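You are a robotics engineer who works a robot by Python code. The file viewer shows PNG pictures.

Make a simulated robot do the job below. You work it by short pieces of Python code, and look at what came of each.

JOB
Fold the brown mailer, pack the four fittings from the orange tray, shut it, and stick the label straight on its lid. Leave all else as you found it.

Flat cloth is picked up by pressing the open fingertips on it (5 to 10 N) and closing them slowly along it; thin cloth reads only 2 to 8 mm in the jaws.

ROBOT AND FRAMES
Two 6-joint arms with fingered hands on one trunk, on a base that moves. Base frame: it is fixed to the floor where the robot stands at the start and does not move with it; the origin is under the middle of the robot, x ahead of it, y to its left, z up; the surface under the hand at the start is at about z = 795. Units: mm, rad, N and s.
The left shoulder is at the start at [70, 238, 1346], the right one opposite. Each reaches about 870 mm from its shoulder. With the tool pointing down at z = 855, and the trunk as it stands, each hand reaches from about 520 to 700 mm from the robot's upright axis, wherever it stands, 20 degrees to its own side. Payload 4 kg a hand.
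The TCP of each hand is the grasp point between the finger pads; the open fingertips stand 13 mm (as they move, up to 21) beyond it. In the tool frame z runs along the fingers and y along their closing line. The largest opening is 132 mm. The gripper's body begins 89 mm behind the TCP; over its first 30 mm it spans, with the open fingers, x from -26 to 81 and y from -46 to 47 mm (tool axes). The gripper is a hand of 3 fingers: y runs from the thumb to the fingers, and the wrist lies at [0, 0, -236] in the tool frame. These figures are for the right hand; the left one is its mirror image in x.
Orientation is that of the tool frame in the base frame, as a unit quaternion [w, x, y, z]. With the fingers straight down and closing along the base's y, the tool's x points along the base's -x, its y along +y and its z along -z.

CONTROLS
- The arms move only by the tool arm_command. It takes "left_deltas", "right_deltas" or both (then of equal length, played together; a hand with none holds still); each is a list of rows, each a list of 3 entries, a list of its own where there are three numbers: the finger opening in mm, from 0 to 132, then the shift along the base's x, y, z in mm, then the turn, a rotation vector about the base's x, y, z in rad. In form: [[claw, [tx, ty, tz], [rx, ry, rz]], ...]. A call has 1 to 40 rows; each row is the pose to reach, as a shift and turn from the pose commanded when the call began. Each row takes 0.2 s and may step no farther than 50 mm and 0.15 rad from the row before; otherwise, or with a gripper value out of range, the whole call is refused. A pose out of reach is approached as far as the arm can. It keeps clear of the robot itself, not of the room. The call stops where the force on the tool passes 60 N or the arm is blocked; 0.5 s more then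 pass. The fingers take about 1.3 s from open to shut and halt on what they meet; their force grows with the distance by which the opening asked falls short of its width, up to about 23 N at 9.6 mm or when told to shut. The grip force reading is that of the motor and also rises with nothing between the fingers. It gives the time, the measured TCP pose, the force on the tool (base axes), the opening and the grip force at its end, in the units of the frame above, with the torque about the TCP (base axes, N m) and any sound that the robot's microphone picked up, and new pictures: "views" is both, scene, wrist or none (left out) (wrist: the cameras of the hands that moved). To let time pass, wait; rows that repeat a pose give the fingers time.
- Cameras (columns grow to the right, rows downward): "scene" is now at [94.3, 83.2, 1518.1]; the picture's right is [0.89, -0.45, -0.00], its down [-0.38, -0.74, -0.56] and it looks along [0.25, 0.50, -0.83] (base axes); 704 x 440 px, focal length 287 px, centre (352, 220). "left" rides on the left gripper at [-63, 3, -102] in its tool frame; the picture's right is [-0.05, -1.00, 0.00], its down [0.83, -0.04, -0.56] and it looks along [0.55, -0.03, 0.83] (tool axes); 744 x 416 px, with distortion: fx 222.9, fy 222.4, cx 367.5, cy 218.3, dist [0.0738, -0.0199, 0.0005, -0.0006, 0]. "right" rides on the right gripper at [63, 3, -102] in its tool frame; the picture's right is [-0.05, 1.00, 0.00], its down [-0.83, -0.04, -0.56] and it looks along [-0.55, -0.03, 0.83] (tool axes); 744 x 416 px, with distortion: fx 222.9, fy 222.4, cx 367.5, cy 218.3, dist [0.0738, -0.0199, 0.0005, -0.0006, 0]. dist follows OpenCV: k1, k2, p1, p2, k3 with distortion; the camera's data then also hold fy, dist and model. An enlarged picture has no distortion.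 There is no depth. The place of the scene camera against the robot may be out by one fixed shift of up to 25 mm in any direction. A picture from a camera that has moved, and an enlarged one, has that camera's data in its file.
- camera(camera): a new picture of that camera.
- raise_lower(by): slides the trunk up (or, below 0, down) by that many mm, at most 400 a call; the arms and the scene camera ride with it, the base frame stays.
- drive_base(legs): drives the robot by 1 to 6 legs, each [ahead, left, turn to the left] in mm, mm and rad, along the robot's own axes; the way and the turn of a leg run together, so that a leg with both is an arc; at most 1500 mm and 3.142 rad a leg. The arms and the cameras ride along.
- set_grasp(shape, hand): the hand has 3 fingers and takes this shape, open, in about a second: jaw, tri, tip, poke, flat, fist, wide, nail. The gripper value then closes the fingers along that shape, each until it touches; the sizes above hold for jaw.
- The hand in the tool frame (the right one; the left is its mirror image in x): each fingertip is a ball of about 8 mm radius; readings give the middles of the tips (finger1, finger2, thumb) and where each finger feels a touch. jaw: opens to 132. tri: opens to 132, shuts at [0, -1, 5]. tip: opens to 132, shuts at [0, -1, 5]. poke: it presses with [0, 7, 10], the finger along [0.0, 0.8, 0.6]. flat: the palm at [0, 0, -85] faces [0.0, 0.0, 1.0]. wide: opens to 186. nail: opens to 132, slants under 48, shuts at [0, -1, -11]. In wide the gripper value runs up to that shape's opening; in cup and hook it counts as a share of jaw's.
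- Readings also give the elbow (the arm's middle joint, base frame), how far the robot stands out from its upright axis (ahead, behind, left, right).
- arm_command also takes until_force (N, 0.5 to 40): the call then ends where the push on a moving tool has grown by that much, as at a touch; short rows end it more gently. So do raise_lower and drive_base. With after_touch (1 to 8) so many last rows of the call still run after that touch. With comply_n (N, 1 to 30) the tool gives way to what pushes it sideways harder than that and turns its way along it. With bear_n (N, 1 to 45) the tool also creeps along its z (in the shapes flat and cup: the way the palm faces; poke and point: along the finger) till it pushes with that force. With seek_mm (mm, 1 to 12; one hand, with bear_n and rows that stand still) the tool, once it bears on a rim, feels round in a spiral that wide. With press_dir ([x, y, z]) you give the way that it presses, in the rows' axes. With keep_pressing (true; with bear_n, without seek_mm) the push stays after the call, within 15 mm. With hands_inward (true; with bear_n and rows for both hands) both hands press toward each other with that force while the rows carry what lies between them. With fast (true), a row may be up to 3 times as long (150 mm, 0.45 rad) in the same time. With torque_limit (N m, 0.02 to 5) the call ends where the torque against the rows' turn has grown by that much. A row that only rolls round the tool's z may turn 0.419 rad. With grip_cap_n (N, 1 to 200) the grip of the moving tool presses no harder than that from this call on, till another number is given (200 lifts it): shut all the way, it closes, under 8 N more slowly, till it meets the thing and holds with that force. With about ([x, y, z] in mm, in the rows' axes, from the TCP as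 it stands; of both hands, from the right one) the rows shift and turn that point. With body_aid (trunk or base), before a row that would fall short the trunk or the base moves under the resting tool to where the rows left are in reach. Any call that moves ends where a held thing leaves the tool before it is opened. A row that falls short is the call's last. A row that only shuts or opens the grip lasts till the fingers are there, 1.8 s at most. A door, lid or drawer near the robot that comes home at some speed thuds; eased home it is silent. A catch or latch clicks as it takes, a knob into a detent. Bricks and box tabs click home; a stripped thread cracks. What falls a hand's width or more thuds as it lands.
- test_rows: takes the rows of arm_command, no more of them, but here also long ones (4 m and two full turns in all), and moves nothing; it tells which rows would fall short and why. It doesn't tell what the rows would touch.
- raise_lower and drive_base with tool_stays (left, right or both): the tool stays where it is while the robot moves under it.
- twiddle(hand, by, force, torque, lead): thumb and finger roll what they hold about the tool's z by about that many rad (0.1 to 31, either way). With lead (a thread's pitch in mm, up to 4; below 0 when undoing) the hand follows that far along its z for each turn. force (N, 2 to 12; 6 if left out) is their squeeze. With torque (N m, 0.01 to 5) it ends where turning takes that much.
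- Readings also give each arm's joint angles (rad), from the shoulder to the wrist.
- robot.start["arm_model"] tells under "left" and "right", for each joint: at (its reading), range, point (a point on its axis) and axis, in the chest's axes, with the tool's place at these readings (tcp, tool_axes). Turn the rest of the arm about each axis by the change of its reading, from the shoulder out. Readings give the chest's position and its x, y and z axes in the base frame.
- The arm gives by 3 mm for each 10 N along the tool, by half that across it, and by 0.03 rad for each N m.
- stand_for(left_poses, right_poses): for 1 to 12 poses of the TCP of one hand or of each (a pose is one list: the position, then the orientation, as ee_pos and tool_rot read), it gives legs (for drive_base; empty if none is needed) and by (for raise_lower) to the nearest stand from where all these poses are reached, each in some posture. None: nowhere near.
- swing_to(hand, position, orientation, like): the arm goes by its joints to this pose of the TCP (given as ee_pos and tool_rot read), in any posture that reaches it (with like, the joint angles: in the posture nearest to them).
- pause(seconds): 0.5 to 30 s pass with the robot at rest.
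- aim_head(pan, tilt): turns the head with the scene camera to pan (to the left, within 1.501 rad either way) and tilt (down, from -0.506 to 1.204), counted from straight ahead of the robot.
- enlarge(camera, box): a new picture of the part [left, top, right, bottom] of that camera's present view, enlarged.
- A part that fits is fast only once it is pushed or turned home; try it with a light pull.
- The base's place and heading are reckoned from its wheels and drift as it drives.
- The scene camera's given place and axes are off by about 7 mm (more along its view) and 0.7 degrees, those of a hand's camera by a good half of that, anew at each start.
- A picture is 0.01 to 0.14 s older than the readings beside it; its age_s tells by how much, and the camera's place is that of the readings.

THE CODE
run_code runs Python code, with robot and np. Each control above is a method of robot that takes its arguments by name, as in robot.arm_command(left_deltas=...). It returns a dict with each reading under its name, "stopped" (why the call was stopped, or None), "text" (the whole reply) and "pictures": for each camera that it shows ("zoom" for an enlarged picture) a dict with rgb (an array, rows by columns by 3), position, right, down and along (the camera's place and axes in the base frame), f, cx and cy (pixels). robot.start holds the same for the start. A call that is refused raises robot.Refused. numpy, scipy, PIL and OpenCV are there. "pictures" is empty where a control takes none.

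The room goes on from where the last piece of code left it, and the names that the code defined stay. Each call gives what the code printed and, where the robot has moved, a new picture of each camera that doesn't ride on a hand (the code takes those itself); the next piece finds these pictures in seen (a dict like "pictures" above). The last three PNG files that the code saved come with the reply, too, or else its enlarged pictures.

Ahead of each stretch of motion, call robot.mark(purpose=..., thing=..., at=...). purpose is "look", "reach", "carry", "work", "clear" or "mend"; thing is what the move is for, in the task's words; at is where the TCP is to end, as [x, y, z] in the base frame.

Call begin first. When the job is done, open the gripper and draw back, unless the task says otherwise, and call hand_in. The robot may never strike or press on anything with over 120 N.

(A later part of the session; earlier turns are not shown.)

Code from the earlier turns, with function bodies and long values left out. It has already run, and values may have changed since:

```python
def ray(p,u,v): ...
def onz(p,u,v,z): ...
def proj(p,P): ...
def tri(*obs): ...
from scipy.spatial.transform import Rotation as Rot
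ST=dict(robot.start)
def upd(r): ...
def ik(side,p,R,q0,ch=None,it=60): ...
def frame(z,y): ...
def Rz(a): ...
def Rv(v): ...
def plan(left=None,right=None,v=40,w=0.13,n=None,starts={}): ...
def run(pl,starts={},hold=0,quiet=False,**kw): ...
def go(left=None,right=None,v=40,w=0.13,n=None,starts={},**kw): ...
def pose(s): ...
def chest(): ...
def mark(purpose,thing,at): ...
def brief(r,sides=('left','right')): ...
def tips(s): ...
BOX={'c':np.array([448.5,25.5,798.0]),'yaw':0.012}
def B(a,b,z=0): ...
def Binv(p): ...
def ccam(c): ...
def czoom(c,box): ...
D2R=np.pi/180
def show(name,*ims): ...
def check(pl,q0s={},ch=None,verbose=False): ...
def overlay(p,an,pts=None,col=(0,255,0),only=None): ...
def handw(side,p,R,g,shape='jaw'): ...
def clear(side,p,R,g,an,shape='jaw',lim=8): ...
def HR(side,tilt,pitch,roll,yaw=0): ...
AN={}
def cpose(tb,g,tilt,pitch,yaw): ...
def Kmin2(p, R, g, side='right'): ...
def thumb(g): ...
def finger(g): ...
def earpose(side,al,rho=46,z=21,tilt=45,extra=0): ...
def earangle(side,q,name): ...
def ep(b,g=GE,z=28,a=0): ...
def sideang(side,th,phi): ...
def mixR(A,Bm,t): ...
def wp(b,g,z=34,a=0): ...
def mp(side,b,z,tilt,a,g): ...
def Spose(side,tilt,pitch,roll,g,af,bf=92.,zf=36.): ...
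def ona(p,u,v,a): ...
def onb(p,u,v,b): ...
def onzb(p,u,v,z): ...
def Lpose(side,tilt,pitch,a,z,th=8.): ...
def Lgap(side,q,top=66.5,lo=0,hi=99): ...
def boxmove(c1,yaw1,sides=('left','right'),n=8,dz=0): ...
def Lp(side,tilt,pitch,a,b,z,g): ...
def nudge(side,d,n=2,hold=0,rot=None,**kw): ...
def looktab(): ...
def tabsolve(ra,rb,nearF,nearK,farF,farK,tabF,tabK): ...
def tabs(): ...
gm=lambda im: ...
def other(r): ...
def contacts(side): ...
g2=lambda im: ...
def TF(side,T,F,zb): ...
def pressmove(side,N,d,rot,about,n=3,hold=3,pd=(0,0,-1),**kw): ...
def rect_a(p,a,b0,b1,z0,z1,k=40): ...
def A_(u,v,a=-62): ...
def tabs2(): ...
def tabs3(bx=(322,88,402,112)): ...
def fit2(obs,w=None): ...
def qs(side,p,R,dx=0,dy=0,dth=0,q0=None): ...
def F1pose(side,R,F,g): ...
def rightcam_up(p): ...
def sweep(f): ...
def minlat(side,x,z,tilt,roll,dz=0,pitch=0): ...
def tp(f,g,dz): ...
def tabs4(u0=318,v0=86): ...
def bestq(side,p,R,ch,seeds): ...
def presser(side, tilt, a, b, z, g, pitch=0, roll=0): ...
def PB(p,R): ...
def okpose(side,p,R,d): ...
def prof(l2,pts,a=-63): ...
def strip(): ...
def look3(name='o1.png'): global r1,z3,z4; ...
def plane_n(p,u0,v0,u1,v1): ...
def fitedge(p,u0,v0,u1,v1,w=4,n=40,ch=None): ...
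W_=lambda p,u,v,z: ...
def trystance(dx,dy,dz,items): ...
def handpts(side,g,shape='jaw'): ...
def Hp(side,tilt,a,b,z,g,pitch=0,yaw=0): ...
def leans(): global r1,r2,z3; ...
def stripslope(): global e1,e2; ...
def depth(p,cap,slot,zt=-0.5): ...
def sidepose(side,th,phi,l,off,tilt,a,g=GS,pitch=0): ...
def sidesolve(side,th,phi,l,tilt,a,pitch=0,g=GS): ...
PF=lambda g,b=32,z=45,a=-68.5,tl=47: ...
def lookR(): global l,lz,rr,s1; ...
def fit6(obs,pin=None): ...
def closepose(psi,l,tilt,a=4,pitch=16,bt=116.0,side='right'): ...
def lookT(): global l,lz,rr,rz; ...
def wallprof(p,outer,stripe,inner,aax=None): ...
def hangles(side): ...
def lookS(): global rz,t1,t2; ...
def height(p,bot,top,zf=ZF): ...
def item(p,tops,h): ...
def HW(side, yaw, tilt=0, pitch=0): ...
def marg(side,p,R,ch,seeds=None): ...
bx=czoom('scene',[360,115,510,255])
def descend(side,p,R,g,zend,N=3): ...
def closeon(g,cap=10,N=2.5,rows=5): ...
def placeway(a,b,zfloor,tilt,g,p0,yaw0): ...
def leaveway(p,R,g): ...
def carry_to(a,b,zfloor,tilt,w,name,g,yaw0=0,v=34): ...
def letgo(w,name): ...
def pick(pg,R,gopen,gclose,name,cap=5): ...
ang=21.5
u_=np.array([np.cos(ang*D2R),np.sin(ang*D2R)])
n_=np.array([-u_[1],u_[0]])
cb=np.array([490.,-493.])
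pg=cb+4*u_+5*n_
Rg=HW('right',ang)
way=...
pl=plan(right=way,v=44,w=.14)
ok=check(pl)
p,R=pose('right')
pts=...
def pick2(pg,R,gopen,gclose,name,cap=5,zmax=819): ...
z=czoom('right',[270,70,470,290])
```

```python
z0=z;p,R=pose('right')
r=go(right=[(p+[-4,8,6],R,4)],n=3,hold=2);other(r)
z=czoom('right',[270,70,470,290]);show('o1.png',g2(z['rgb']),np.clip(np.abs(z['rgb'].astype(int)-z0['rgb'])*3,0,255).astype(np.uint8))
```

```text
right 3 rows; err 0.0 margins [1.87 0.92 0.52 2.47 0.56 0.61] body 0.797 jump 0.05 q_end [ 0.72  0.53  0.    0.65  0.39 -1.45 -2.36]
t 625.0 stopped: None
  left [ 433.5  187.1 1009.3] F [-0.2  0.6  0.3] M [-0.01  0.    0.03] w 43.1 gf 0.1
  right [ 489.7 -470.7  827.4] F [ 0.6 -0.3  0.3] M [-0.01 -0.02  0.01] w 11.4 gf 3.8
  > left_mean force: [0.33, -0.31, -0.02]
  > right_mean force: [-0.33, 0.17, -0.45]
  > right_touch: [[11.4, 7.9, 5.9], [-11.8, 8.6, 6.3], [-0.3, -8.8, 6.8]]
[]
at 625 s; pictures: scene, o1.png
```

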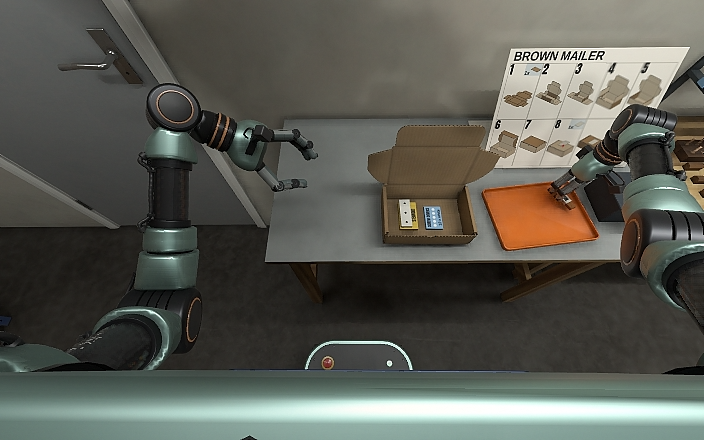

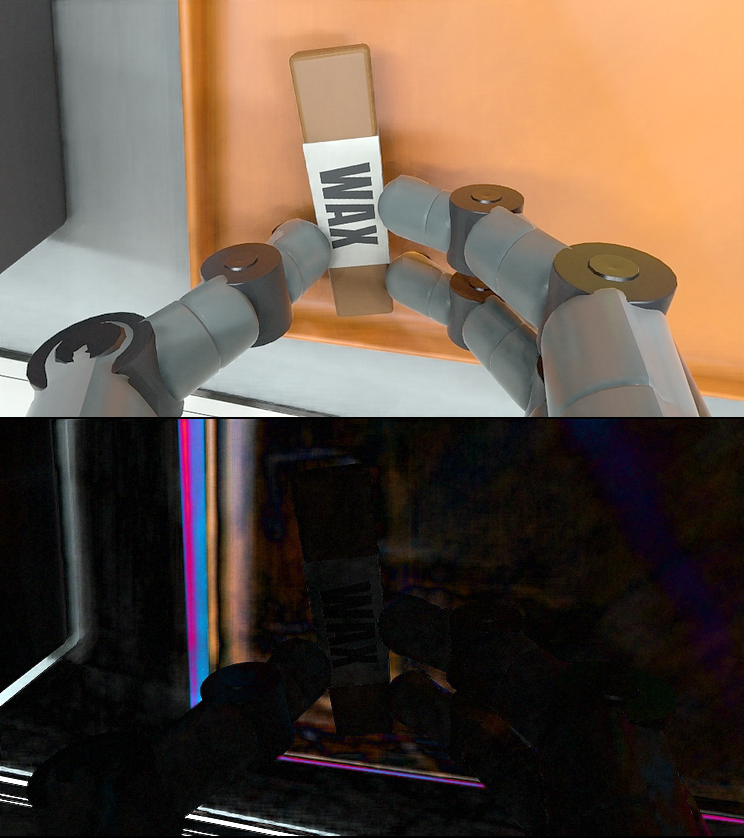

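```python
r=carry_to(12,-24,805.5,9,13,'wax stick',4,yaw0=18)
if r and 'force on the tool changed' in (r['stopped'] or ''): letgo(13,'wax stick')
rr=ccam('right');show('o1.png',g2(rr['rgb']))
```

```text
right 14 rows; err 0.0 margins [1.21 0.36 0.55 2.07 0.15 0.73] body 0.116 jump 0.28 q_end [ 0.25 -0.04  0.    1.57  0.11 -1.8  -1.54]
[{}, {}, {}, {}, {}, {}, {}, {}, {}, {}, {}, {}, {}, {}]
every row is in reach
right fingertips at the last pose, as now bent (base frame
t 628.4 stopped: None
  left [ 432.4  186.5 1009. ] F [-0.4  0.7  0.2] M [ 0.03 -0.03 -0.01] w 43.1 gf 0.0
  right [ 434.6 -119.3  831.8] F [-0.2 -0.3 -0.1] M [-0.04  0.01 -0.01] w 9.0 gf 4.6
[]
right 3 rows; err 0.0 margins [1.4  0.36 0.96 2.74 0.23 1.46] body 0.117 jump 0.03 q_end [ 0.25 -0.04  0.    1.52  0.12 -1.75 -1.54]
t 629.1 stopped: stopped in row 1 (right hand): the held thing left the tool; the commanded pose is now the measured one
  left [ 432.8  186.8 1008.7] F [0.1 0.7 0.7] M [ 0.02 -0.01  0.01] w 43.1 gf 0.0
  right [ 436.4 -119.5  831.2] F [-0.5 -0.4  0.1] M [ 0.    0.02 -0.04] w 6.8 gf 4.2
['stopped in row 1 (right hand): the held thing left the tool; the commanded pose is now the measured one']
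at 629 s; pictures: scene, o1.png
```

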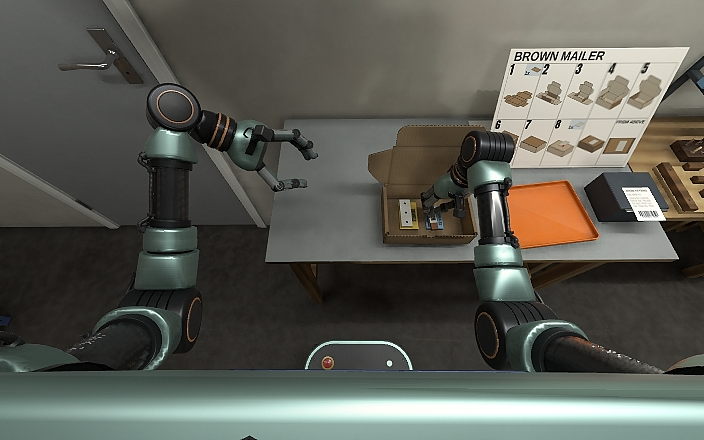

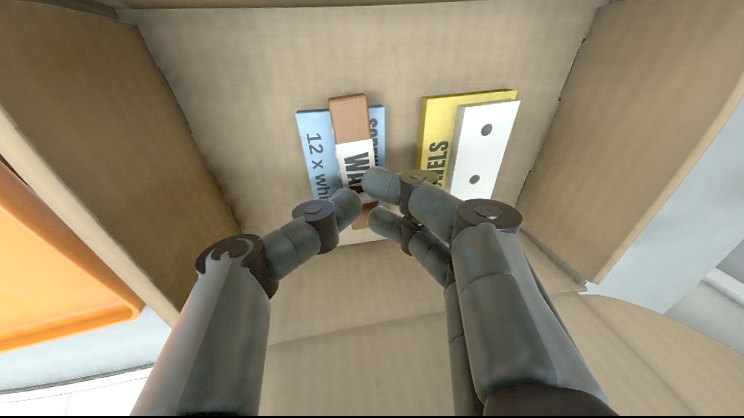

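```python
for nm,u,v,b_ in(('hingeL',191,218,96),('hingeR',446,218,-96),('topL',217,100,96),('topR',495,100,-96),('tuckL',250,34,70),('tuckR',485,33,-70)):
    print(nm,onb(bx,u,v,b_).round(1))
def LidF(lam,kap=5.):
    l_=lam*D2R;H=np.array([66.5+61*np.sin(kap*D2R),0,61*np.cos(kap*D2R)-1.2])
    return H,np.array([-np.sin(l_),0,np.cos(l_)]),np.array([-np.cos(l_),0,-np.sin(l_)])
def LP(lam,u,n,b,kap=5.):
    H,eu,en=LidF(lam,kap);return H+u*eu+n*en+np.array([0,b,0])
from scipy.optimize import least_squares
def res(x):
    r=[]
    for u,v,P in((191,218,(0,0,96)),(446,218,(0,0,-96)),(217,100,(128.5,0,96)),(495,100,(128.5,0,-96)),(139,126,(103.5,54*np.sin(x[2]*D2R),96+54*np.cos(x[2]*D2R))),(556,127,(103.5,54*np.sin(x[3]*D2R),-96-54*np.cos(x[3]*D2R))),(367,33,(128.5+57*np.cos(x[4]*D2R),57*np.sin(x[4]*D2R),0))):
        r+=list(proj(bx,np.array([B(*LP(x[0],*P,x[1]))]))[0]-[u,v])
    return r
s=least_squares(res,[-5,5,0,16,0]);print(s.x.round(1),np.round(s.fun,1))
print(BOX,pose('left')[0],pose('right')[0])
```

```text
hingeL [136.6  96.  -35.5]
hingeR [ 65.2 -96.   73.6]
topL [112.3  96.  157.4]
topR [ 90.1 -96.  185. ]
tuckL [164.8  70.  171.4]
tuckR [ 99.7 -70.  238.7]
[-6.3  6.3  1.3 -1.7 -5.2] [13.9 -0.5 -7.6  1.5  6.9 -1.1  2.   1.   6.7 -0.4  2.  -0.9 13.7 -4.4]
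{'c': array([422.51, -96.61, 798.  ]), 'yaw': np.float64(-0.0085730703803409)} [ 432.84  186.77 1008.7 ] [ 436.38 -119.49  831.2 ]
at 629 s; pictures: none, as the robot has not moved
```

```python
BOX['c']=np.array([423.,-95,798]);BOX['yaw']=-0.005;Q=Rz(BOX['yaw'])
def ANl(lam,fL=0,fR=0,T=0,kap=5.): return dict(AN,K=90-kap,lid=lam+kap,dL=fL,dR=fR,T=T)
def two(side,T,F,xF,zdes):
    # thumb ball at T, one finger ball (tool x = xF) at F, box frame
    v=np.array(F,float)-T;d=np.sqrt(v@v-144);g=d-17
    if g>132: g=132+(d-149)*54/51.2
    vl=finger(g)+[xF,0,0]-thumb(g)
    R=Rot.align_vectors([v/np.linalg.norm(v),zdes],[vl/np.linalg.norm(vl),[0,0,1.]],weights=[1e3,1])[0].as_matrix()
    R=Q@R;return (B(*T)-R@thumb(g),R,g)
def flapball(lam,f,u,w,off,s):
    f=f*D2R;return LP(lam,u,w*np.sin(f)-off*np.cos(f),s*(96.5+w*np.cos(f)+off*np.sin(f)))
TT=np.array([-35,104.,72.5]);zl=np.array([0,-np.sin(68*D2R),-np.cos(68*D2R)])
LFS=[(-6,0,39,20),(-6,0,40,9),(-4,30,41,9.5),(0,60,40,10.5),(0,78,38,11),(0,93,37,11.2)]
LF=[two('left',TT,flapball(lam,f,55,w,off,1),-12,zl) for lam,f,w,off in LFS]
for (lam,f,w,off),P in zip(LFS,LF): print(Binv(P[0]).round(0),round(P[2]),(P[1][:,2]).round(2),clear('left',*P,ANl(lam,f),lim=5))
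def Rflap(lam,f,w,off,g,tilt=62,yaw=-8,u=88):
    R=Q@Rv([0,-lam*D2R,0])@Rz(-yaw*D2R)@Rv([tilt*D2R,0,0])@frame([0,0,-1],[1,0,0])
    return (B(*flapball(lam,f,u,w,off,-1))-R@thumb(g),R,g)
RFS=[(-6,0,45,26,14),(-6,0,45,14,14),(-4,30,44,12,20),(0,60,42,11.5,30),(0,85,40,11.2,36),(0,105,40,11,33),(16,105,40,11,33),(32,105,40,11,33),(48,105,40,11,33)]
RF=[Rflap(*x) for x in RFS]
for x,P in zip(RFS,RF): print(Binv(P[0]).round(0),round(P[2]),(P[1][:,2]).round(2),Binv(P[0]+P[1]@(finger(P[2])+[12,0,0])).round(0),clear('right',*P,ANl(x[0],92,x[1]),lim=5))
def Rtuck(lam,T,w=38,d=45,b=-32,hov=2,tilt=70,off=8.6,kap=5.):
    t=T*D2R;th=LP(lam,128.5+w*np.cos(t)+off*np.sin(t),w*np.sin(t)-off*np.cos(t),b,kap);F=LP(lam,128.5-d,-(9.2+hov),b-4,kap)
    v=F-th;rho=np.arctan2(v[2],v[0]);up=np.array([-np.sin(rho),0,np.cos(rho)])
    return two('right',th,F,-12,np.array([0,np.sin(tilt*D2R),0])-up*np.cos(tilt*D2R))
RTS=[(42,0,40,52),(56,0,40,52),(57,35,39,48),(58,70,38,44),(60,104,38,40),(72,100,38,40)]
RT=[Rtuck(*x) for x in RTS]
for x,P in zip(RTS,RT): print(Binv(P[0]).round(0),round(P[2]),(P[1][:,2]).round(2),clear('right',*P,ANl(x[0],90,90,x[1]),lim=5))
sL=[np.array([.6,.1,0,1.2,1.1,-1.6,0.])];sR=[np.array([.6,.2,0,1.1,1.1,-1.5,0.])]
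for cx in(-57,-100):
  for cy in(-60,-96,-130):
    for cz in(1200,1260,1320):
        ch=(np.array([cx,cy,cz],float),np.eye(3))
        print(cx,cy,cz,[round(float(min(marg(s,P[0],P[1],ch,sd)[0] for P in PS)),2) for s,PS,sd in(('left',[LF[0],LF[-1]],sL),('right',[RF[0],RF[5],RF[-1]],sR),('right',[RT[0],RT[3],RT[-1]],sR))])
```

```text
[ 31. 126.  88.] 124 [ 0.31 -0.9  -0.3 ] {'eFL': (4.3, 'thtip'), 'dL': (3.8, 'f2mid'), 'oL': (-0.1, 'thtip'), 'sL': (-1.0, 'thtip'), 'iL': (-0.7, 'thtip')}
[ 25. 127.  89.] 115 [ 0.34 -0.9  -0.28] {'eFL': (4.3, 'thtip'), 'dL': (-4.3, 'f2tip'), 'oL': (-0.1, 'thtip'), 'sL': (-1.0, 'thtip'), 'iL': (-0.7, 'thtip')}
[ 14. 127.  90.] 95 [ 0.4  -0.89 -0.24] {'eFL': (4.4, 'thtip'), 'dL': (0.7, 'f2tip'), 'oL': (-0.2, 'thtip'), 'sL': (-0.9, 'thtip'), 'iL': (-0.6, 'thtip')}
[  4. 121.  89.] 73 [ 0.37 -0.91 -0.21] {'eFL': (4.1, 'thtip'), 'dL': (2.0, 'f2tip'), 'oL': (-0.5, 'thtip'), 'sL': (-0.9, 'thtip'), 'iL': (-0.5, 'thtip')}
[  2. 116.  89.] 66 [ 0.28 -0.93 -0.23] {'eFL': (4.1, 'thtip'), 'dL': (2.7, 'f2tip'), 'oL': (-0.5, 'thtip'), 'sL': (-0.9, 'thtip'), 'iL': (-0.6, 'thtip')}
[  1. 111.  90.] 63 [ 0.19 -0.95 -0.27] {'eFL': (4.2, 'thtip'), 'dL': (3.0, 'f2tip'), 'oL': (-0.4, 'thtip'), 'sL': (-0.9, 'thtip'), 'iL': (-0.6, 'thtip')}
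[ 123. -143.  145.] 14 [-0.17  0.88 -0.45] [ 138. -131.  151.] {}
[ 111. -143.  146.] 14 [-0.17  0.88 -0.45] [ 126. -131.  153.] {'dR': (-3.2, 'thmid')}
[  86. -142.  149.] 20 [-0.15  0.88 -0.46] [ 103. -129.  156.] {'dR': (2.1, 'thtip')}
[  65. -128.  150.] 30 [-0.12  0.87 -0.47] [  87. -115.  158.] {'dR': (2.9, 'thtip')}
[  60. -111.  150.] 36 [-0.12  0.87 -0.47] [ 85. -98. 158.] {'lid': (3.8, 'f1tip'), 'dR': (2.3, 'thtip')}
[ 56. -97. 150.] 33 [-0.12  0.87 -0.47] [ 79. -84. 158.] {'lid': (-2.0, 'f1tip'), 'dR': (-0.4, 'f2tip')}
[ 32. -97. 142.] 33 [ 0.02  0.87 -0.49] [ 52. -84. 156.] {'lid': (-2.3, 'f1tip'), 'dR': (-0.7, 'f2tip')}
[ 11. -97. 128.] 33 [ 0.15  0.87 -0.46] [ 26. -84. 147.] {'lid': (-2.6, 'f1tip'), 'dR': (-1.0, 'f2tip')}
[ -6. -97. 108.] 33 [ 0.27  0.87 -0.41] [  4. -84. 131.] {'lid': (-2.9, 'f1tip'), 'dR': (-1.3, 'f2tip')}
[  2. -36. 163.] 74 [-0.21  0.94 -0.27] {'lid': (1.4, 'f2tip'), 'T': (-1.3, 'thtip')}
[-21. -36. 143.] 74 [-0.14  0.94 -0.31] {'lid': (1.2, 'f2tip'), 'T': (-1.5, 'thtip')}
[-31. -36. 132.] 71 [-0.04  0.94 -0.34] {'lid': (1.1, 'f2tip'), 'T': (-2.0, 'thtip')}
[-34. -36. 120.] 61 [ 0.07  0.94 -0.34] {'lid': (1.1, 'f2tip'), 'T': (-2.1, 'thtip')}
[-32. -36. 108.] 46 [ 0.2   0.94 -0.29] {'lid': (1.0, 'f2tip'), 'T': (-1.6, 'thtip')}
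[-41. -36.  86.] 47 [ 0.24  0.94 -0.25] {'F': (-9.8, 'thtip'), 'lid': (0.9, 'f2tip'), 'T': (-1.5, 'thtip')}
-57 -60 1200 [0.38, 0.04, 0.13]
-57 -60 1260 [0.35, 0.12, 0.14]
-57 -60 1320 [0.32, -1.17, 0.17]
-57 -96 1200 [0.5, 0.07, 0.13]
-57 -96 1260 [0.45, 0.15, 0.16]
-57 -96 1320 [0.4, -1.09, 0.2]
-57 -130 1200 [0.6, 0.1, 0.08]
-57 -130 1260 [0.54, 0.17, 0.1]
-57 -130 1320 [0.48, -0.11, 0.11]
-100 -60 1200 [0.35, -1.19, 0.11]
-100 -60 1260 [0.32, -1.38, 0.14]
-100 -60 1320 [0.3, -1.61, 0.18]
-100 -96 1200 [0.45, -1.1, 0.13]
-100 -96 1260 [0.41, -1.28, 0.17]
-100 -96 1320 [0.37, -1.51, 0.2]
-100 -130 1200 [0.54, -1.02, 0.09]
-100 -130 1260 [0.49, -1.22, 0.11]
-100 -130 1320 [0.44, -1.44, 0.11]
at 629 s; pictures: none, as the robot has not moved
```

```python
import inspect
p=czoom('scene',[330,90,540,280]);r_=ccam('right');l_=ccam('left')
show('o1.png',overlay(p,ANl(-6)),np.hstack([r_['rgb'],l_['rgb']])[:, :1488])
show('o2.png',p['rgb'])
for x in LF: print(x[0].round(1),x[1][:,2].round(2),round(x[2],1))
print(pose('right'),pose('left'))
```

```text
[454.5  31.  886.2] [ 0.31 -0.9  -0.3 ] 124.3
[449.   31.5 886.8] [ 0.34 -0.9  -0.28] 114.7
[437.5  31.5 887.6] [ 0.4  -0.89 -0.24] 94.6
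[427.6  26.  887.2] [ 0.37 -0.91 -0.21] 72.9
[425.5  20.9 887.4] [ 0.28 -0.93 -0.23] 66.2
[424.9  16.2 887.7] [ 0.19 -0.95 -0.27] 63.2
(array([ 436.38, -119.49,  831.2 ]), array([[-1.  , -0.01,  0.02],
       [-0.  ,  0.99,  0.16],
       [-0.02,  0.16, -0.99]])) (array([ 432.84,  186.77, 1008.7 ]), array([[ 0.37,  0.93,  0.04],
       [ 0.62, -0.22, -0.76],
       [-0.69,  0.31, -0.65]]))
at 629 s; pictures: o1.png, o2.png
```

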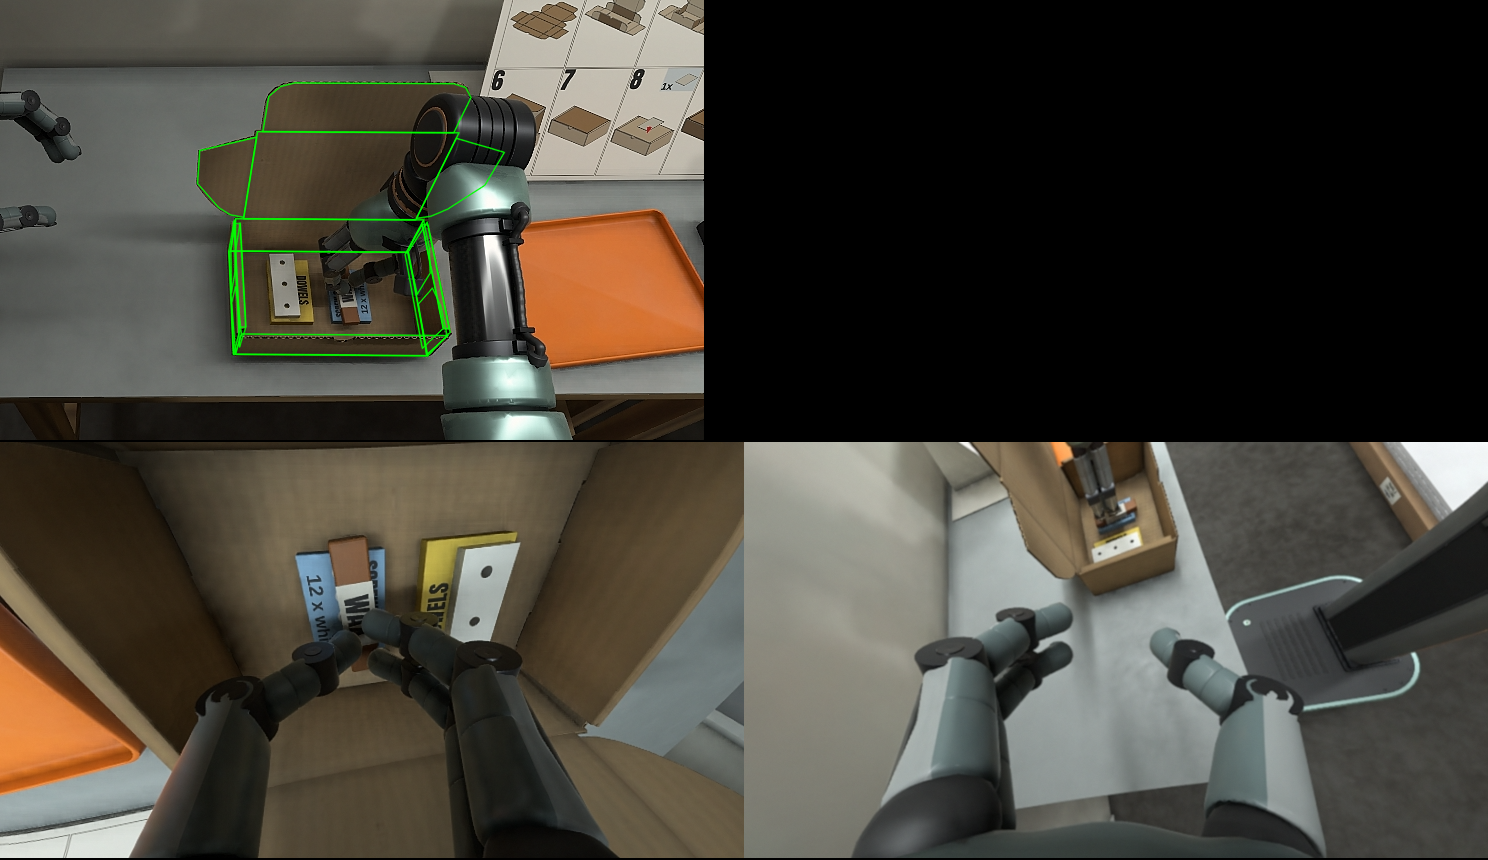

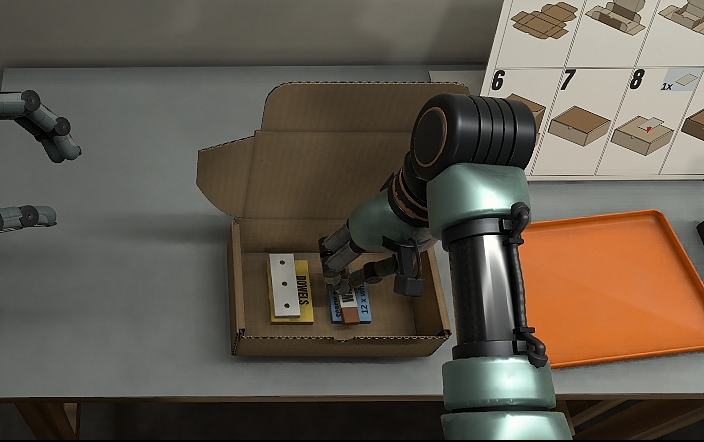

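```python
RFS=[(-6,0,45,26,16),(-6,0,45,14,16),(-4,30,44,12,22),(0,60,42,11.5,32),(0,85,40,11.2,37),(0,105,40,11,36),(16,105,40,11,36),(32,105,40,11,36),(48,105,40,11,36)]
RF=[Rflap(*x) for x in RFS]
for x,s in zip(RF,RFS): print(s,x[0].round(1),x[1][:,2].round(2),x[1][:,1].round(2),x[1][:,0].round(2),round(x[2],1),clear('right',*x,ANl(s[0],93,s[1])))
for x,s in zip(RT,RTS): print(s,x[0].round(1),x[1][:,2].round(2),x[1][:,1].round(2),round(x[2],1),clear('right',*x,ANl(s[0],90,90,s[1])))
for x,s in zip(LF,LFS): print(s,x[0].round(1),clear('left',*x,ANl(s[0],s[1],0)))
print(chest(),sL,sR,zl)
print(ST['right_joint angles'],ST['left_joint angles'])
```

```text
(-6, 0, 45, 26, 16) [ 546.6 -238.5  942.6] [-0.17  0.88 -0.45] [ 0.99  0.13 -0.1 ] [0.03 0.46 0.88] 16 {'dR': (6.9, 'thmid')}
(-6, 0, 45, 14, 16) [ 534.7 -238.5  943.8] [-0.17  0.88 -0.45] [ 0.99  0.13 -0.1 ] [0.03 0.46 0.88] 16 {'dR': (-3.1, 'thmid')}
(-4, 30, 44, 12, 22) [ 509.1 -237.   946.8] [-0.15  0.88 -0.46] [ 0.99  0.13 -0.07] [-0.    0.46  0.89] 22 {'dR': (2.2, 'thtip')}
(0, 60, 42, 11.5, 32) [ 488.8 -223.1  947.6] [-0.12  0.87 -0.47] [0.99 0.13 0.  ] [-0.06  0.47  0.88] 32 {'dR': (2.9, 'thtip')}
(0, 85, 40, 11.2, 37) [ 483.1 -206.4  947.6] [-0.12  0.87 -0.47] [0.99 0.13 0.  ] [-0.06  0.47  0.88] 37 {'lid': (4.7, 'f1tip'), 'dR': (2.3, 'thtip')}
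(0, 105, 40, 11, 36) [ 480.1 -192.1  947.6] [-0.12  0.87 -0.47] [0.99 0.13 0.  ] [-0.06  0.47  0.88] 36 {'lid': (1.0, 'f1tip'), 'dR': (1.7, 'thtip')}
(16, 105, 40, 11, 36) [ 455.9 -191.9  940.2] [ 0.02  0.87 -0.49] [0.95 0.13 0.27] [-0.3   0.47  0.83] 36 {'lid': (0.7, 'f1tip'), 'dR': (1.8, 'thtip')}
(32, 105, 40, 11, 36) [ 434.6 -191.8  926.4] [ 0.15  0.87 -0.46] [0.84 0.13 0.52] [-0.52  0.47  0.71] 36 {'lid': (0.4, 'f1tip'), 'dR': (1.9, 'thtip')}
(48, 105, 40, 11, 36) [ 417.9 -191.8  907.2] [ 0.27  0.87 -0.41] [0.66 0.14 0.74] [-0.7   0.47  0.54] 36 {'lid': (0.1, 'f1tip'), 'dR': (1.7, 'f2tip')}
(42, 0, 40, 52) [ 425.  -131.3  960.5] [-0.21  0.94 -0.27] [ 0.77 -0.01 -0.63] 74.3 {'lid': (1.4, 'f2tip'), 'T': (-1.3, 'thtip')}
(56, 0, 40, 52) [ 402.1 -131.2  940.6] [-0.14  0.94 -0.31] [ 0.9  -0.01 -0.43] 74.3 {'lid': (1.2, 'f2tip'), 'T': (-1.5, 'thtip')}
(57, 35, 39, 48) [ 391.9 -131.1  929.9] [-0.04  0.94 -0.34] [ 0.99 -0.01 -0.14] 71.2 {'lid': (1.1, 'f2tip'), 'T': (-2.0, 'thtip')}
(58, 70, 38, 44) [ 388.8 -131.1  917.7] [ 0.07  0.94 -0.34] [ 0.98 -0.01  0.18] 60.7 {'lid': (1.1, 'f2tip'), 'T': (-2.1, 'thtip')}
(60, 104, 38, 40) [ 390.6 -131.1  906. ] [ 0.2   0.94 -0.29] [ 0.84 -0.01  0.54] 45.6 {'lid': (1.0, 'f2tip'), 'T': (-1.6, 'thtip')}
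(72, 100, 38, 40) [ 381.8 -131.1  883.9] [ 0.24  0.94 -0.25] [ 0.74 -0.01  0.67] 47.3 {'F': (-9.8, 'thtip'), 'lid': (0.9, 'f2tip'), 'T': (-1.5, 'thtip')}
(-6, 0, 39, 20) [454.5  31.  886.2] {'eFL': (4.3, 'thtip'), 'dL': (3.8, 'f2mid'), 'oL': (-0.1, 'thtip'), 'sL': (-1.0, 'thtip'), 'iL': (-0.7, 'thtip')}
(-6, 0, 40, 9) [449.   31.5 886.8] {'eFL': (4.3, 'thtip'), 'dL': (-4.3, 'f2tip'), 'oL': (-0.1, 'thtip'), 'sL': (-1.0, 'thtip'), 'iL': (-0.7, 'thtip')}
(-4, 30, 41, 9.5) [437.5  31.5 887.6] {'eFL': (4.4, 'thtip'), 'dL': (0.7, 'f2tip'), 'oL': (-0.2, 'thtip'), 'sL': (-0.9, 'thtip'), 'iL': (-0.6, 'thtip')}
(0, 60, 40, 10.5) [427.6  26.  887.2] {'eFL': (4.1, 'thtip'), 'dL': (2.0, 'f2tip'), 'oL': (-0.5, 'thtip'), 'sL': (-0.9, 'thtip'), 'iL': (-0.5, 'thtip')}
(0, 78, 38, 11) [425.5  20.9 887.4] {'eFL': (4.1, 'thtip'), 'dL': (2.7, 'f2tip'), 'oL': (-0.5, 'thtip'), 'sL': (-0.9, 'thtip'), 'iL': (-0.6, 'thtip')}
(0, 93, 37, 11.2) [424.9  16.2 887.7] {'eFL': (4.2, 'thtip'), 'dL': (3.0, 'f2tip'), 'oL': (-0.4, 'thtip'), 'sL': (-0.9, 'thtip'), 'iL': (-0.6, 'thtip')}
(array([ -58.13,   70.26, 1319.9 ]), array([[ 1.,  0.,  0.],
       [-0.,  1.,  0.],
       [-0., -0.,  1.]])) [array([ 0.6,  0.1,  0. ,  1.2,  1.1, -1.6,  0. ])] [array([ 0.6,  0.2,  0. ,  1.1,  1.1, -1.5,  0. ])] [ 0.   -0.93 -0.37]
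[0.248, -0.035, 0.0, 1.576, 0.127, -1.799, -1.541] [0.309, 0.218, 0.0, 1.798, 1.136, -1.827, 0.065]
at 629 s; pictures: none, as the robot has not moved
```

```python
pR,RR_=pose('right');pL,RL_=pose('left')
Rmid=Rv(Rot.from_matrix(RF[0][1]@RR_.T).as_rotvec()*.08)@RR_
wr=[(np.array([433,-117,868.]),RR_,6),(np.array([426,-117,905.]),Rmid,10),(np.array([425,-150,990.]),RF[0][1],16)]
wl=[(np.array([454,290,965.]),LF[0][1],124)]
pl=plan(left=wl,right=wr)
print(check(pl))
an=ANl(-6)
for x in pl['right']: print(x[0].round(0),clear('right',*x,an,lim=15))
d=np.array([0,-170,-59.]);cp,cR=chest();ch=(cp+d,cR)
for nm,s,P,sd in(('LF','left',LF,sL),('RF','right',RF,sR),('RT','right',RT,sR)):
    print(nm,[round(float(marg(s,x[0],x[1],ch,sd)[0]),2) for x in P])
print(marg('right',RF[0][0],RF[0][1],ch,sR))
```

```text
left 15 rows; err 0.0 margins [1.25 0.66 0.75 1.06 0.23 2.9 ] body 0.419 jump 0.05 q_end [ 0.1   0.56  0.    1.49  1.8  -1.31 -0.1 ]
   right 1 [ 426.55 -117.    902.08] [ 0.33 -0.02  0.    1.69  0.2  -2.01 -1.38] 12.2 0.136
   right 2 [ 425.93 -119.33  911.  ] [ 0.37  0.02  0.    1.64  0.31 -2.01 -1.25] 27.3 0.185
   right 3 [ 425.85 -121.89  917.58] [ 0.41  0.06  0.    1.59  0.42 -2.01 -1.12] 36.4 0.239
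   right 4 [ 425.77 -124.44  924.17] [ 0.44  0.1   0.    1.54  0.54 -2.01 -0.99] 42.0 0.289
   right 5 [ 425.7  -127.    930.75] [ 0.46  0.14  0.    1.5   0.65 -2.01 -0.86] 44.6 0.336
   right 6 [ 425.62 -129.55  937.33] [ 0.48  0.18  0.    1.45  0.76 -2.01 -0.74] 44.5 0.38
   right 7 [ 425.54 -132.11  943.92] [ 0.5   0.22  0.    1.41  0.86 -2.01 -0.62] 42.3 0.42
   right 8 [ 425.46 -134.66  950.5 ] [ 0.51  0.25  0.    1.37  0.97 -2.01 -0.51] 38.2 0.456
   right 9 [ 425.39 -137.22  957.08] [ 0.51  0.28  0.    1.34  1.07 -2.01 -0.4 ] 32.3 0.49
   right 10 [ 425.31 -139.78  963.67] [ 0.5   0.31  0.    1.32  1.16 -2.01 -0.29] 24.7 0.52
   right 11 [ 425.23 -142.33  970.25] [ 0.49  0.35  0.    1.3   1.26 -2.01 -0.18] 15.2 0.548
   right 12 [ 425.15 -144.89  976.83] [ 0.48  0.38  0.    1.29  1.36 -2.01 -0.07] 3.9 0.575
right 15 rows; err 44.6 margins [1.43 0.35 0.83 1.32 0.   1.48] body 0.105 jump 0.14 q_end [ 0.42  0.44  0.    1.31  1.54 -1.92  0.14]
False
[ 433. -117.  869.] {}
[ 427. -117.  902.] {}
[ 426. -119.  911.] {}
[ 426. -122.  918.] {}
[ 426. -124.  924.] {}
[ 426. -127.  931.] {}
[ 426. -130.  937.] {}
[ 426. -132.  944.] {'T': (14.3, 'body')}
[ 425. -135.  951.] {'T': (13.3, 'body')}
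[ 425. -137.  957.] {'T': (14.0, 'body')}
[ 425. -140.  964.] {}
[ 425. -142.  970.] {}
[ 425. -145.  977.] {}
[ 425. -147.  983.] {}
[ 425. -150.  990.] {}
LF [0.48, 0.49, 0.5, 0.49, 0.48, 0.46]
RF [0.16, 0.13, 0.12, 0.15, 0.15, 0.16, 0.28, 0.35, 0.37]
RT [0.16, 0.19, 0.19, 0.2, 0.2, 0.2]
(np.float64(0.15832286286572184), array([ 0.91,  0.17,  0.  ,  0.61,  1.17, -1.85, -0.08]))
at 629 s; pictures: none, as the robot has not moved
```

```python
R1=HR('right',14,10,86);R2=HR('right',40,16,45)
wr=[(np.array([433,-117,866.]),HR('right',10,3,90),6),(np.array([428,-118,900.]),R1,10),(np.array([424,-150,935.]),R2,14),(np.array([425,-170,975.]),RF[0][1],16)]
pl=plan(left=wl,right=wr)
print(check(pl))
for x in pl['right']: print(x[0].round(0),clear('right',*x,an,lim=15))
```

```text
left 17 rows; err 0.0 margins [1.25 0.66 0.75 1.06 0.23 2.9 ] body 0.414 jump 0.05 q_end [ 0.1   0.56  0.    1.49  1.8  -1.31 -0.1 ]
right 17 rows; err 0.0 margins [1.26 0.36 0.65 1.33 0.07 1.49] body 0.119 jump 0.17 q_end [ 0.43  0.47  0.    1.23  1.53 -1.93  0.07]
True
[ 432. -117.  870.] {}
[ 428. -118.  900.] {}
[ 427. -123.  906.] {}
[ 427. -128.  911.] {}
[ 426. -133.  917.] {}
[ 425. -138.  922.] {}
[ 425. -144.  928.] {}
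[ 424. -149.  934.] {}
[ 424. -152.  938.] {}
[ 424. -154.  943.] {}
[ 424. -156.  948.] {}
[ 424. -159.  952.] {}
[ 425. -161.  957.] {}
[ 425. -163.  961.] {}
[ 425. -165.  966.] {}
[ 425. -168.  970.] {}
[ 425. -170.  975.] {}
at 629 s; pictures: none, as the robot has not moved
```

```python
mark('clear','mailer',wr[-1][0])
r=run(pl,grip_cap_n=200);other(r)
if r['stopped'] is None:
    mark('reach','mailer lid',wr[-1][0]+[0,-170,-59])
    r=upd(robot.drive_base(legs=[[0,-170,0]]));brief(r)
    r=upd(robot.raise_lower(by=-59));brief(r)
    cp,cR=chest();print(cp,cR)
s_=ccam('scene');r_=ccam('right');l_=ccam('left')
show('o1.png',s_['rgb'],np.hstack([r_['rgb'],l_['rgb']]))
```

```text
t 633.6 stopped: None
  left [453.4 289.4 964.5] F [-0.4  0.3  0.2] M [ 0.01 -0.02  0.  ] w 125.0 gf 0.1
  right [ 425.3 -171.2  972.9] F [0.1 0.2 0.1] M [ 0.02 -0.01  0.02] w 13.6 gf 0.0
[]
t 635.6 stopped: None
  left [453.5 115.1 965.4] F [-0.5  0.1  0.3] M [0.06 0.02 0.05] w 125.0 gf 0.0
  right [ 425.4 -344.7  973.4] F [ 0.1  0.3 -0.3] M [-0.   -0.01  0.  ] w 13.6 gf 0.1
t 636.9 stopped: None
  left [454.3 116.1 906.7] F [-0.3 -0.3 -0.2] M [0.01 0.02 0.01] w 125.0 gf 0.0
  right [ 425.9 -344.8  915.7] F [-0.8  0.5 -0.9] M [ 0.02 -0.02  0.01] w 13.6 gf 0.1
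[ -58.07 -102.65 1261.4 ] [[ 1.  0.  0.]
 [-0.  1.  0.]
 [-0. -0.  1.]]
at 637 s; pictures: scene, o1.png
```

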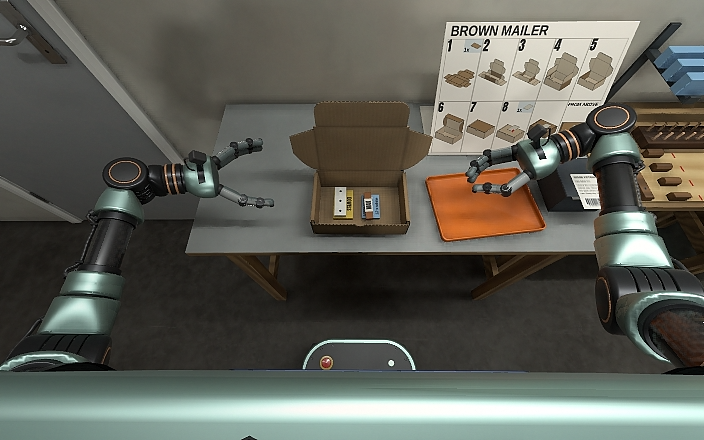

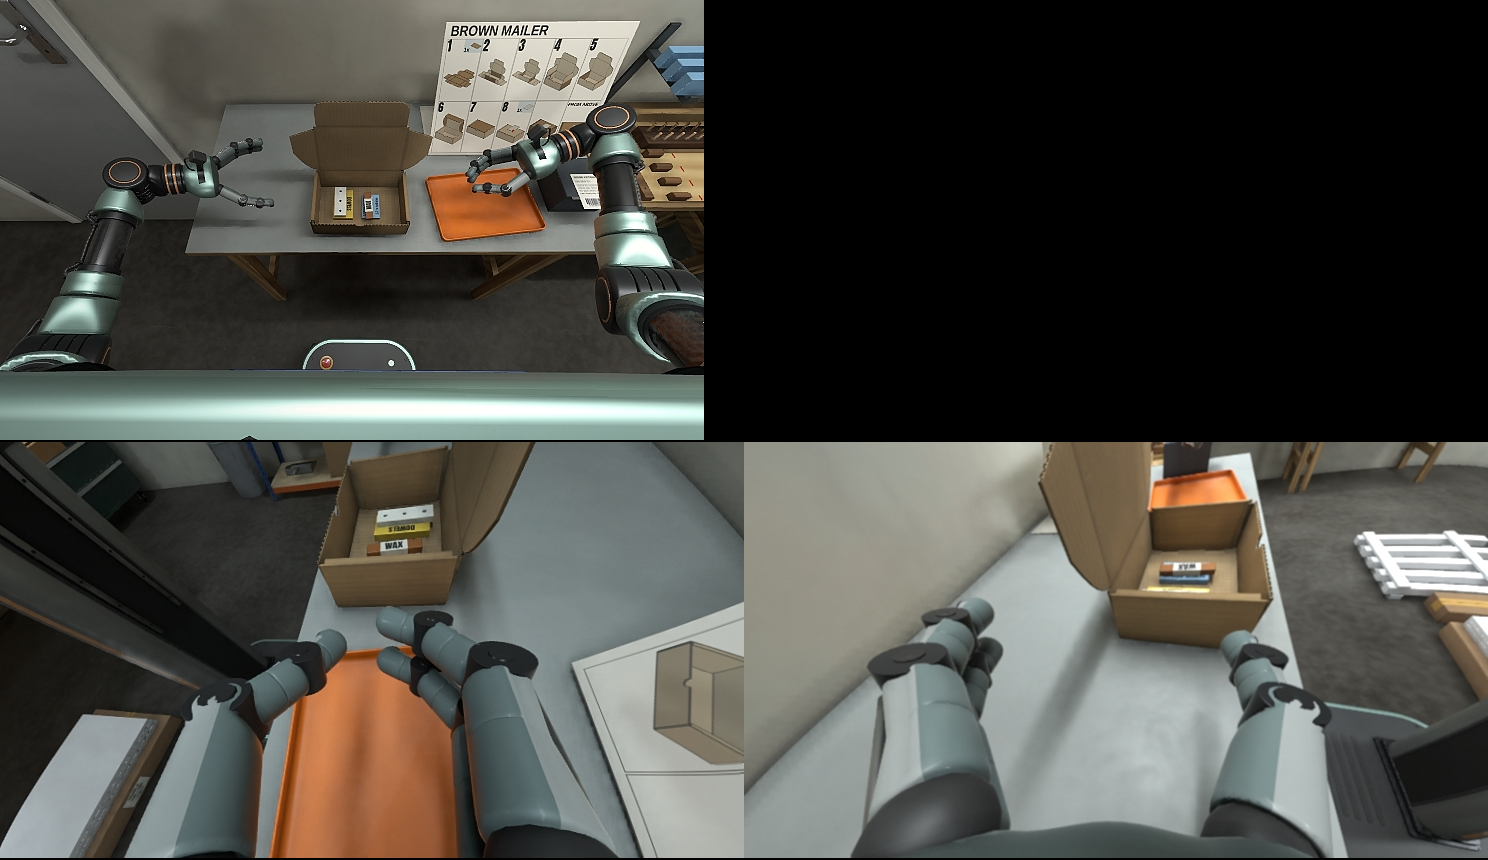

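```python
p=czoom('scene',[270,90,450,250]);zr=czoom('right',[290,0,560,170]);zl_=czoom('left',[280,0,600,220])
an=ANl(-6)
show('o1.png',overlay(p,an),overlay(zr,an),overlay(zl_,an))
show('o2.png',p['rgb'],zr['rgb'],zl_['rgb'])
```

```text
at 637 s; pictures: o1.png, o2.png
```

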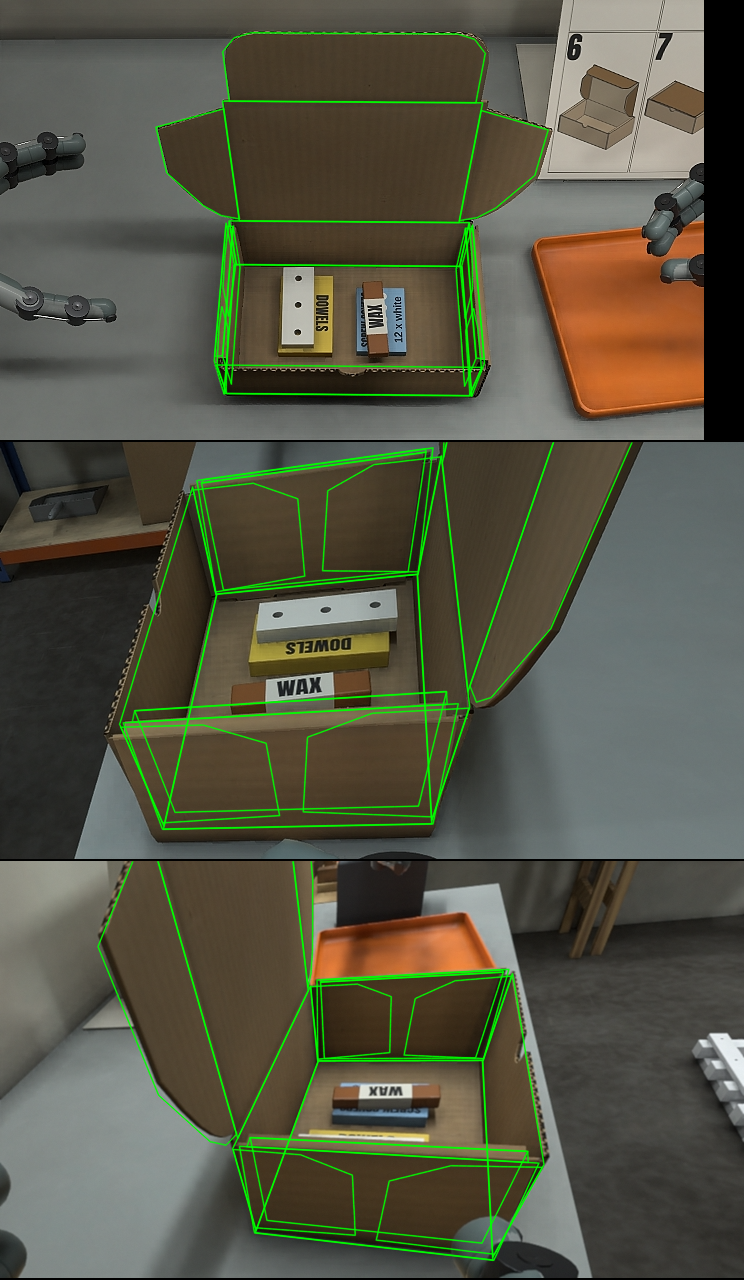

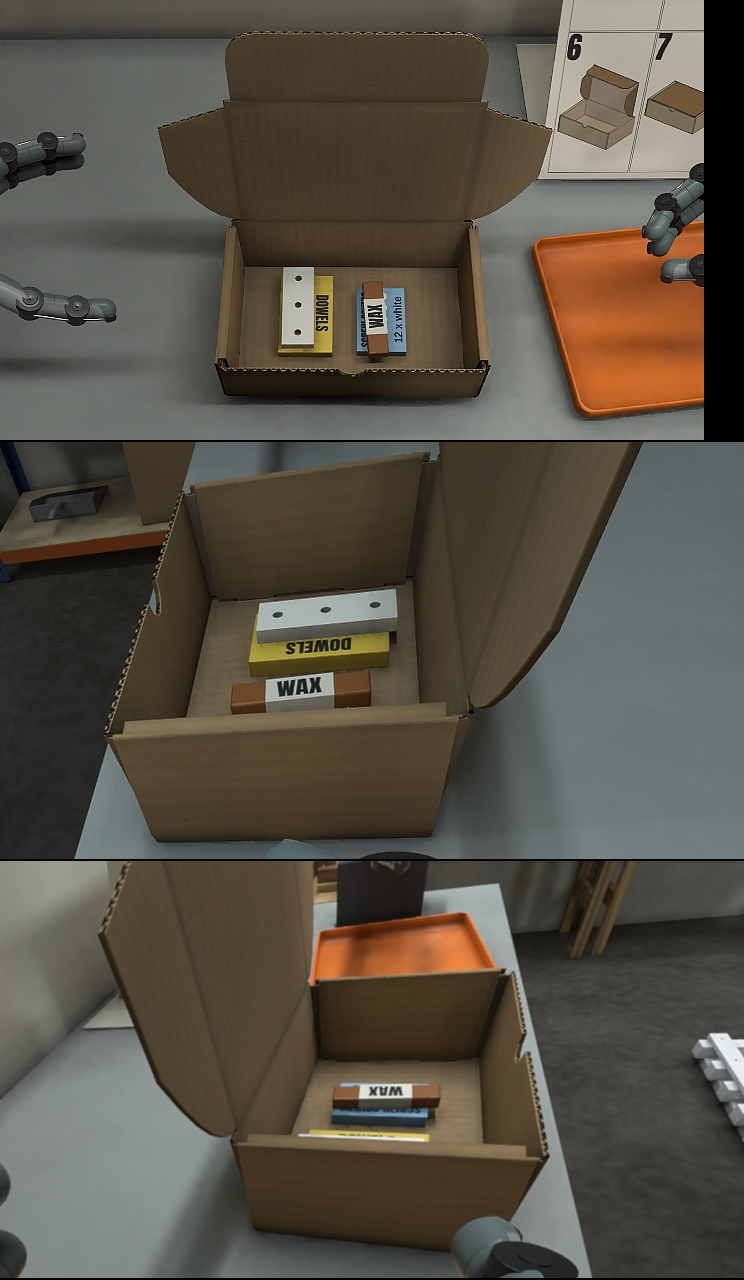

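```python
obs=[(zl_,238,286,(67,108.2,64)),(zl_,538,308,(-67,108.2,64)),(zl_,253,370,(67,108.2,-1.5)),(zr,114,298,(-67,-108.2,64)),(zr,466,274,(67,-108.2,64)),(zr,159,399,(-67,-108.2,-1.5)),(zr,432,394,(67,-108.2,-1.5)),(p,226,396,(-67.5,107.5,-1.5)),(p,476,397,(-67.5,-107.5,-1.5))]
x=fit2(obs);x1=fit2(obs[:3]+obs[7:]);x2=fit2(obs[3:])
print(tri((zl_,238,286),(p,226,228)),tri((zl_,538,308),(p,217,360)),tri((zr,114,298),(p,489,361)),tri((zr,466,274),(p,478,229)))
print(LFS,[Binv(x[0]+x[1]@(finger(x[2])+[12,0,0])).round(1) for x in LF],[Binv(x[0]+x[1]@(finger(x[2])+[-12,0,0])).round(1) for x in LF])
```

```text
[422.94 -98.88  -0.01] [2.5 4.3 1.4 4.5 3.2 1.7 0.9 1.7 0.3]
[423.06 -96.99  -0.01] [1.3 3.1 1.6 1.2 1.7]
[ 422.56 -100.02   -0.  ] [3.6 3.  0.7 0.2 2.6 1.4]
(array([489.53,  11.42, 859.54]), [2.4, 2.4]) (array([356.81,  11.06, 858.92]), [1.6, 1.6]) (array([ 354.88, -207.64,  860.55]), [3.1, 3.1]) (array([ 490.4 , -207.55,  858.42]), [2.5, 2.5])
[(-6, 0, 39, 20), (-6, 0, 40, 9), (-4, 30, 41, 9.5), (0, 60, 40, 10.5), (0, 78, 38, 11), (0, 93, 37, 11.2)] [array([100. , 143.8,  89.8]), array([ 89.5, 144.7,  91. ]), array([ 67.6, 144.6,  93. ]), array([ 48.6, 133.1,  92.6]), array([ 44.4, 122.7,  93. ]), array([ 42.8, 113.4,  93.5])] [array([ 97.5, 135.5, 112.2]), array([ 86.5, 136.5, 113.3]), array([ 63.4, 136.7, 115.3]), array([ 42.4, 125.6, 114.6]), array([ 36.9, 115.1, 114.6]), array([ 34.3, 105.7, 114.6])]
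at 637 s; pictures: none, as the robot has not moved
```

```python
BOX['c']=np.array([422.8,-98.2,798.]);BOX['yaw']=-0.005;Q=Rz(BOX['yaw'])
TT=np.array([-35,104.5,72.])
def Lflap(lam,f,w,off,u=55): return two('left',TT,flapball(lam,f,u,w,off,1),-12,zl)
LF=[Lflap(*s) for s in LFS];RF=[Rflap(*x) for x in RFS]
up=np.array([0,0,1.])
wl=[(LF[0][0]+[0,35,16],LF[0][1],LF[0][2]),(LF[0][0]+[0,0,7],LF[0][1],LF[0][2])]
wr=[(np.array([520,-318,940.]),RF[0][1],16),(RF[0][0]+[2,-30,0],RF[0][1],16),(RF[0][0],RF[0][1],16)]
pl=plan(left=wl,right=wr,v=30);print(check(pl))
for x in pl['right']: print(x[0].round(0),clear('right',*x,an,lim=15))
for x in pl['left']: print(x[0].round(0),clear('left',*x,an,lim=6))
X,rr=handw('right',*RF[0]);print(X[:,0].max(),(X[:,0]+rr).max(),X[54:].round(0))
print(ik('right',RF[0][0],RF[0][1],ST['right_joint angles'])[3].round(0))
```

```text
left 7 rows; err 0.0 margins [1.24 0.72 0.93 1.1  0.71 2.92] body 0.483 jump 0.04 q_end [ 0.09  0.32  0.    1.58  1.55 -1.29 -0.02]
right 7 rows; err 0.0 margins [1.68 0.58 0.47 1.4  0.04 2.86] body 0.503 jump 0.17 q_end [ 0.91  0.18  0.    0.62  1.17 -1.85 -0.07]
True
[ 451. -338.  922.] {}
[ 475. -331.  928.] {}
[ 500. -324.  935.] {}
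[ 523. -314.  940.] {}
[ 536. -291.  941.] {}
[ 548. -268.  943.] {}
[ 546. -242.  943.] {'dR': (6.9, 'thmid')}
[454. 103. 906.] {}
[454.  91. 904.] {}
[454.  78. 903.] {}
[454.  65. 902.] {}
[454.  53. 899.] {}
[454.  40. 896.] {}
[454.  28. 893.] {'dL': (3.3, 'f2mid'), 'sL': (5.5, 'thtip'), 'iL': (5.6, 'thtip')}
592.2545812676382 641.8258425130991 [[ 546. -342.  995.]
 [ 549. -358. 1004.]
 [ 565. -340.  993.]
 [ 568. -355. 1002.]
 [ 584. -337.  991.]
 [ 587. -353. 1000.]
 [ 572. -377. 1013.]
 [ 576. -395. 1022.]
 [ 579. -412. 1031.]
 [ 586. -448. 1050.]
 [ 566. -304. 1049.]
 [ 568. -321. 1042.]
 [ 569. -333. 1035.]]
[[   8. -274. 1261.]
 [   8. -344. 1261.]
 [  83. -360. 1203.]
 [ 275. -400. 1091.]
 [ 374. -417. 1058.]
 [ 586. -449. 1050.]
 [ 577. -400. 1025.]]
at 637 s; pictures: none, as the robot has not moved
```

```python
A=onz(s_,431,154,796);print(A,onz(s_,520,155,796))
o,d=ray(s_,446,22)
for y in(A[1],): print(o+d*(y-o[1])/d[1])
for x in(650,700,750,785): print(o+d*(x-o[0])/d[0])
z1=czoom('scene',[400,10,660,175]);show('o1.png',z1['rgb'])
```

```text
[ 598.39 -296.44  796.  ] [ 595.92 -540.96  796.  ]
[ 790.53 -296.44 1033.1 ]
[ 650.   -254.35 1109.33]
[ 700.   -269.32 1082.21]
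[ 750.   -284.3  1055.09]
[ 785.   -294.78 1036.1 ]
at 637 s; pictures: o1.png
```

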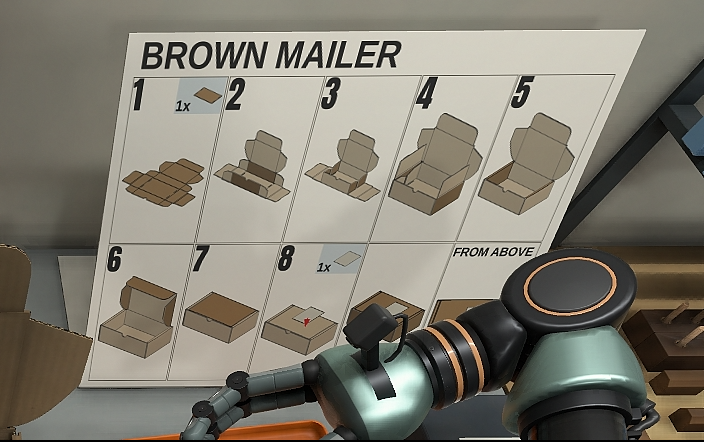

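```python
mark('reach','mailer lid flaps',LF[0][0])
r=run(pl);other(r)
z1=czoom('left',[330,60,640,290]);p=czoom('scene',[270,90,450,250])
tt=tips('left');print(Binv(tt).round(1),Binv(tips('right')).round(1))
show('o1.png',overlay(z1,an,pts=np.array([tt[2],tt[2]-[0,0,15]]),only=['sL']),p['rgb'],ccam('right')['rgb'])
```

```text
t 638.8 stopped: None
  left [451.9  29.  891.9] F [-0.4 -0.2  0.1] M [-0.03 -0.03  0.  ] w 125.0 gf 0.1
  right [ 546.2 -240.9  940. ] F [ 0.3 -0.3 -0.1] M [0.05 0.02 0.03] w 13.6 gf 0.0
[]
[[ 94.6 136.4 118.4]
 [ 99.  144.5  95.4]
 [-36.9 105.3  77.6]] [[ 139.4 -128.5  147.8]
 [ 138.7 -141.3  127.3]
 [ 106.5 -139.6  140.5]]
at 639 s; pictures: scene, o1.png
```

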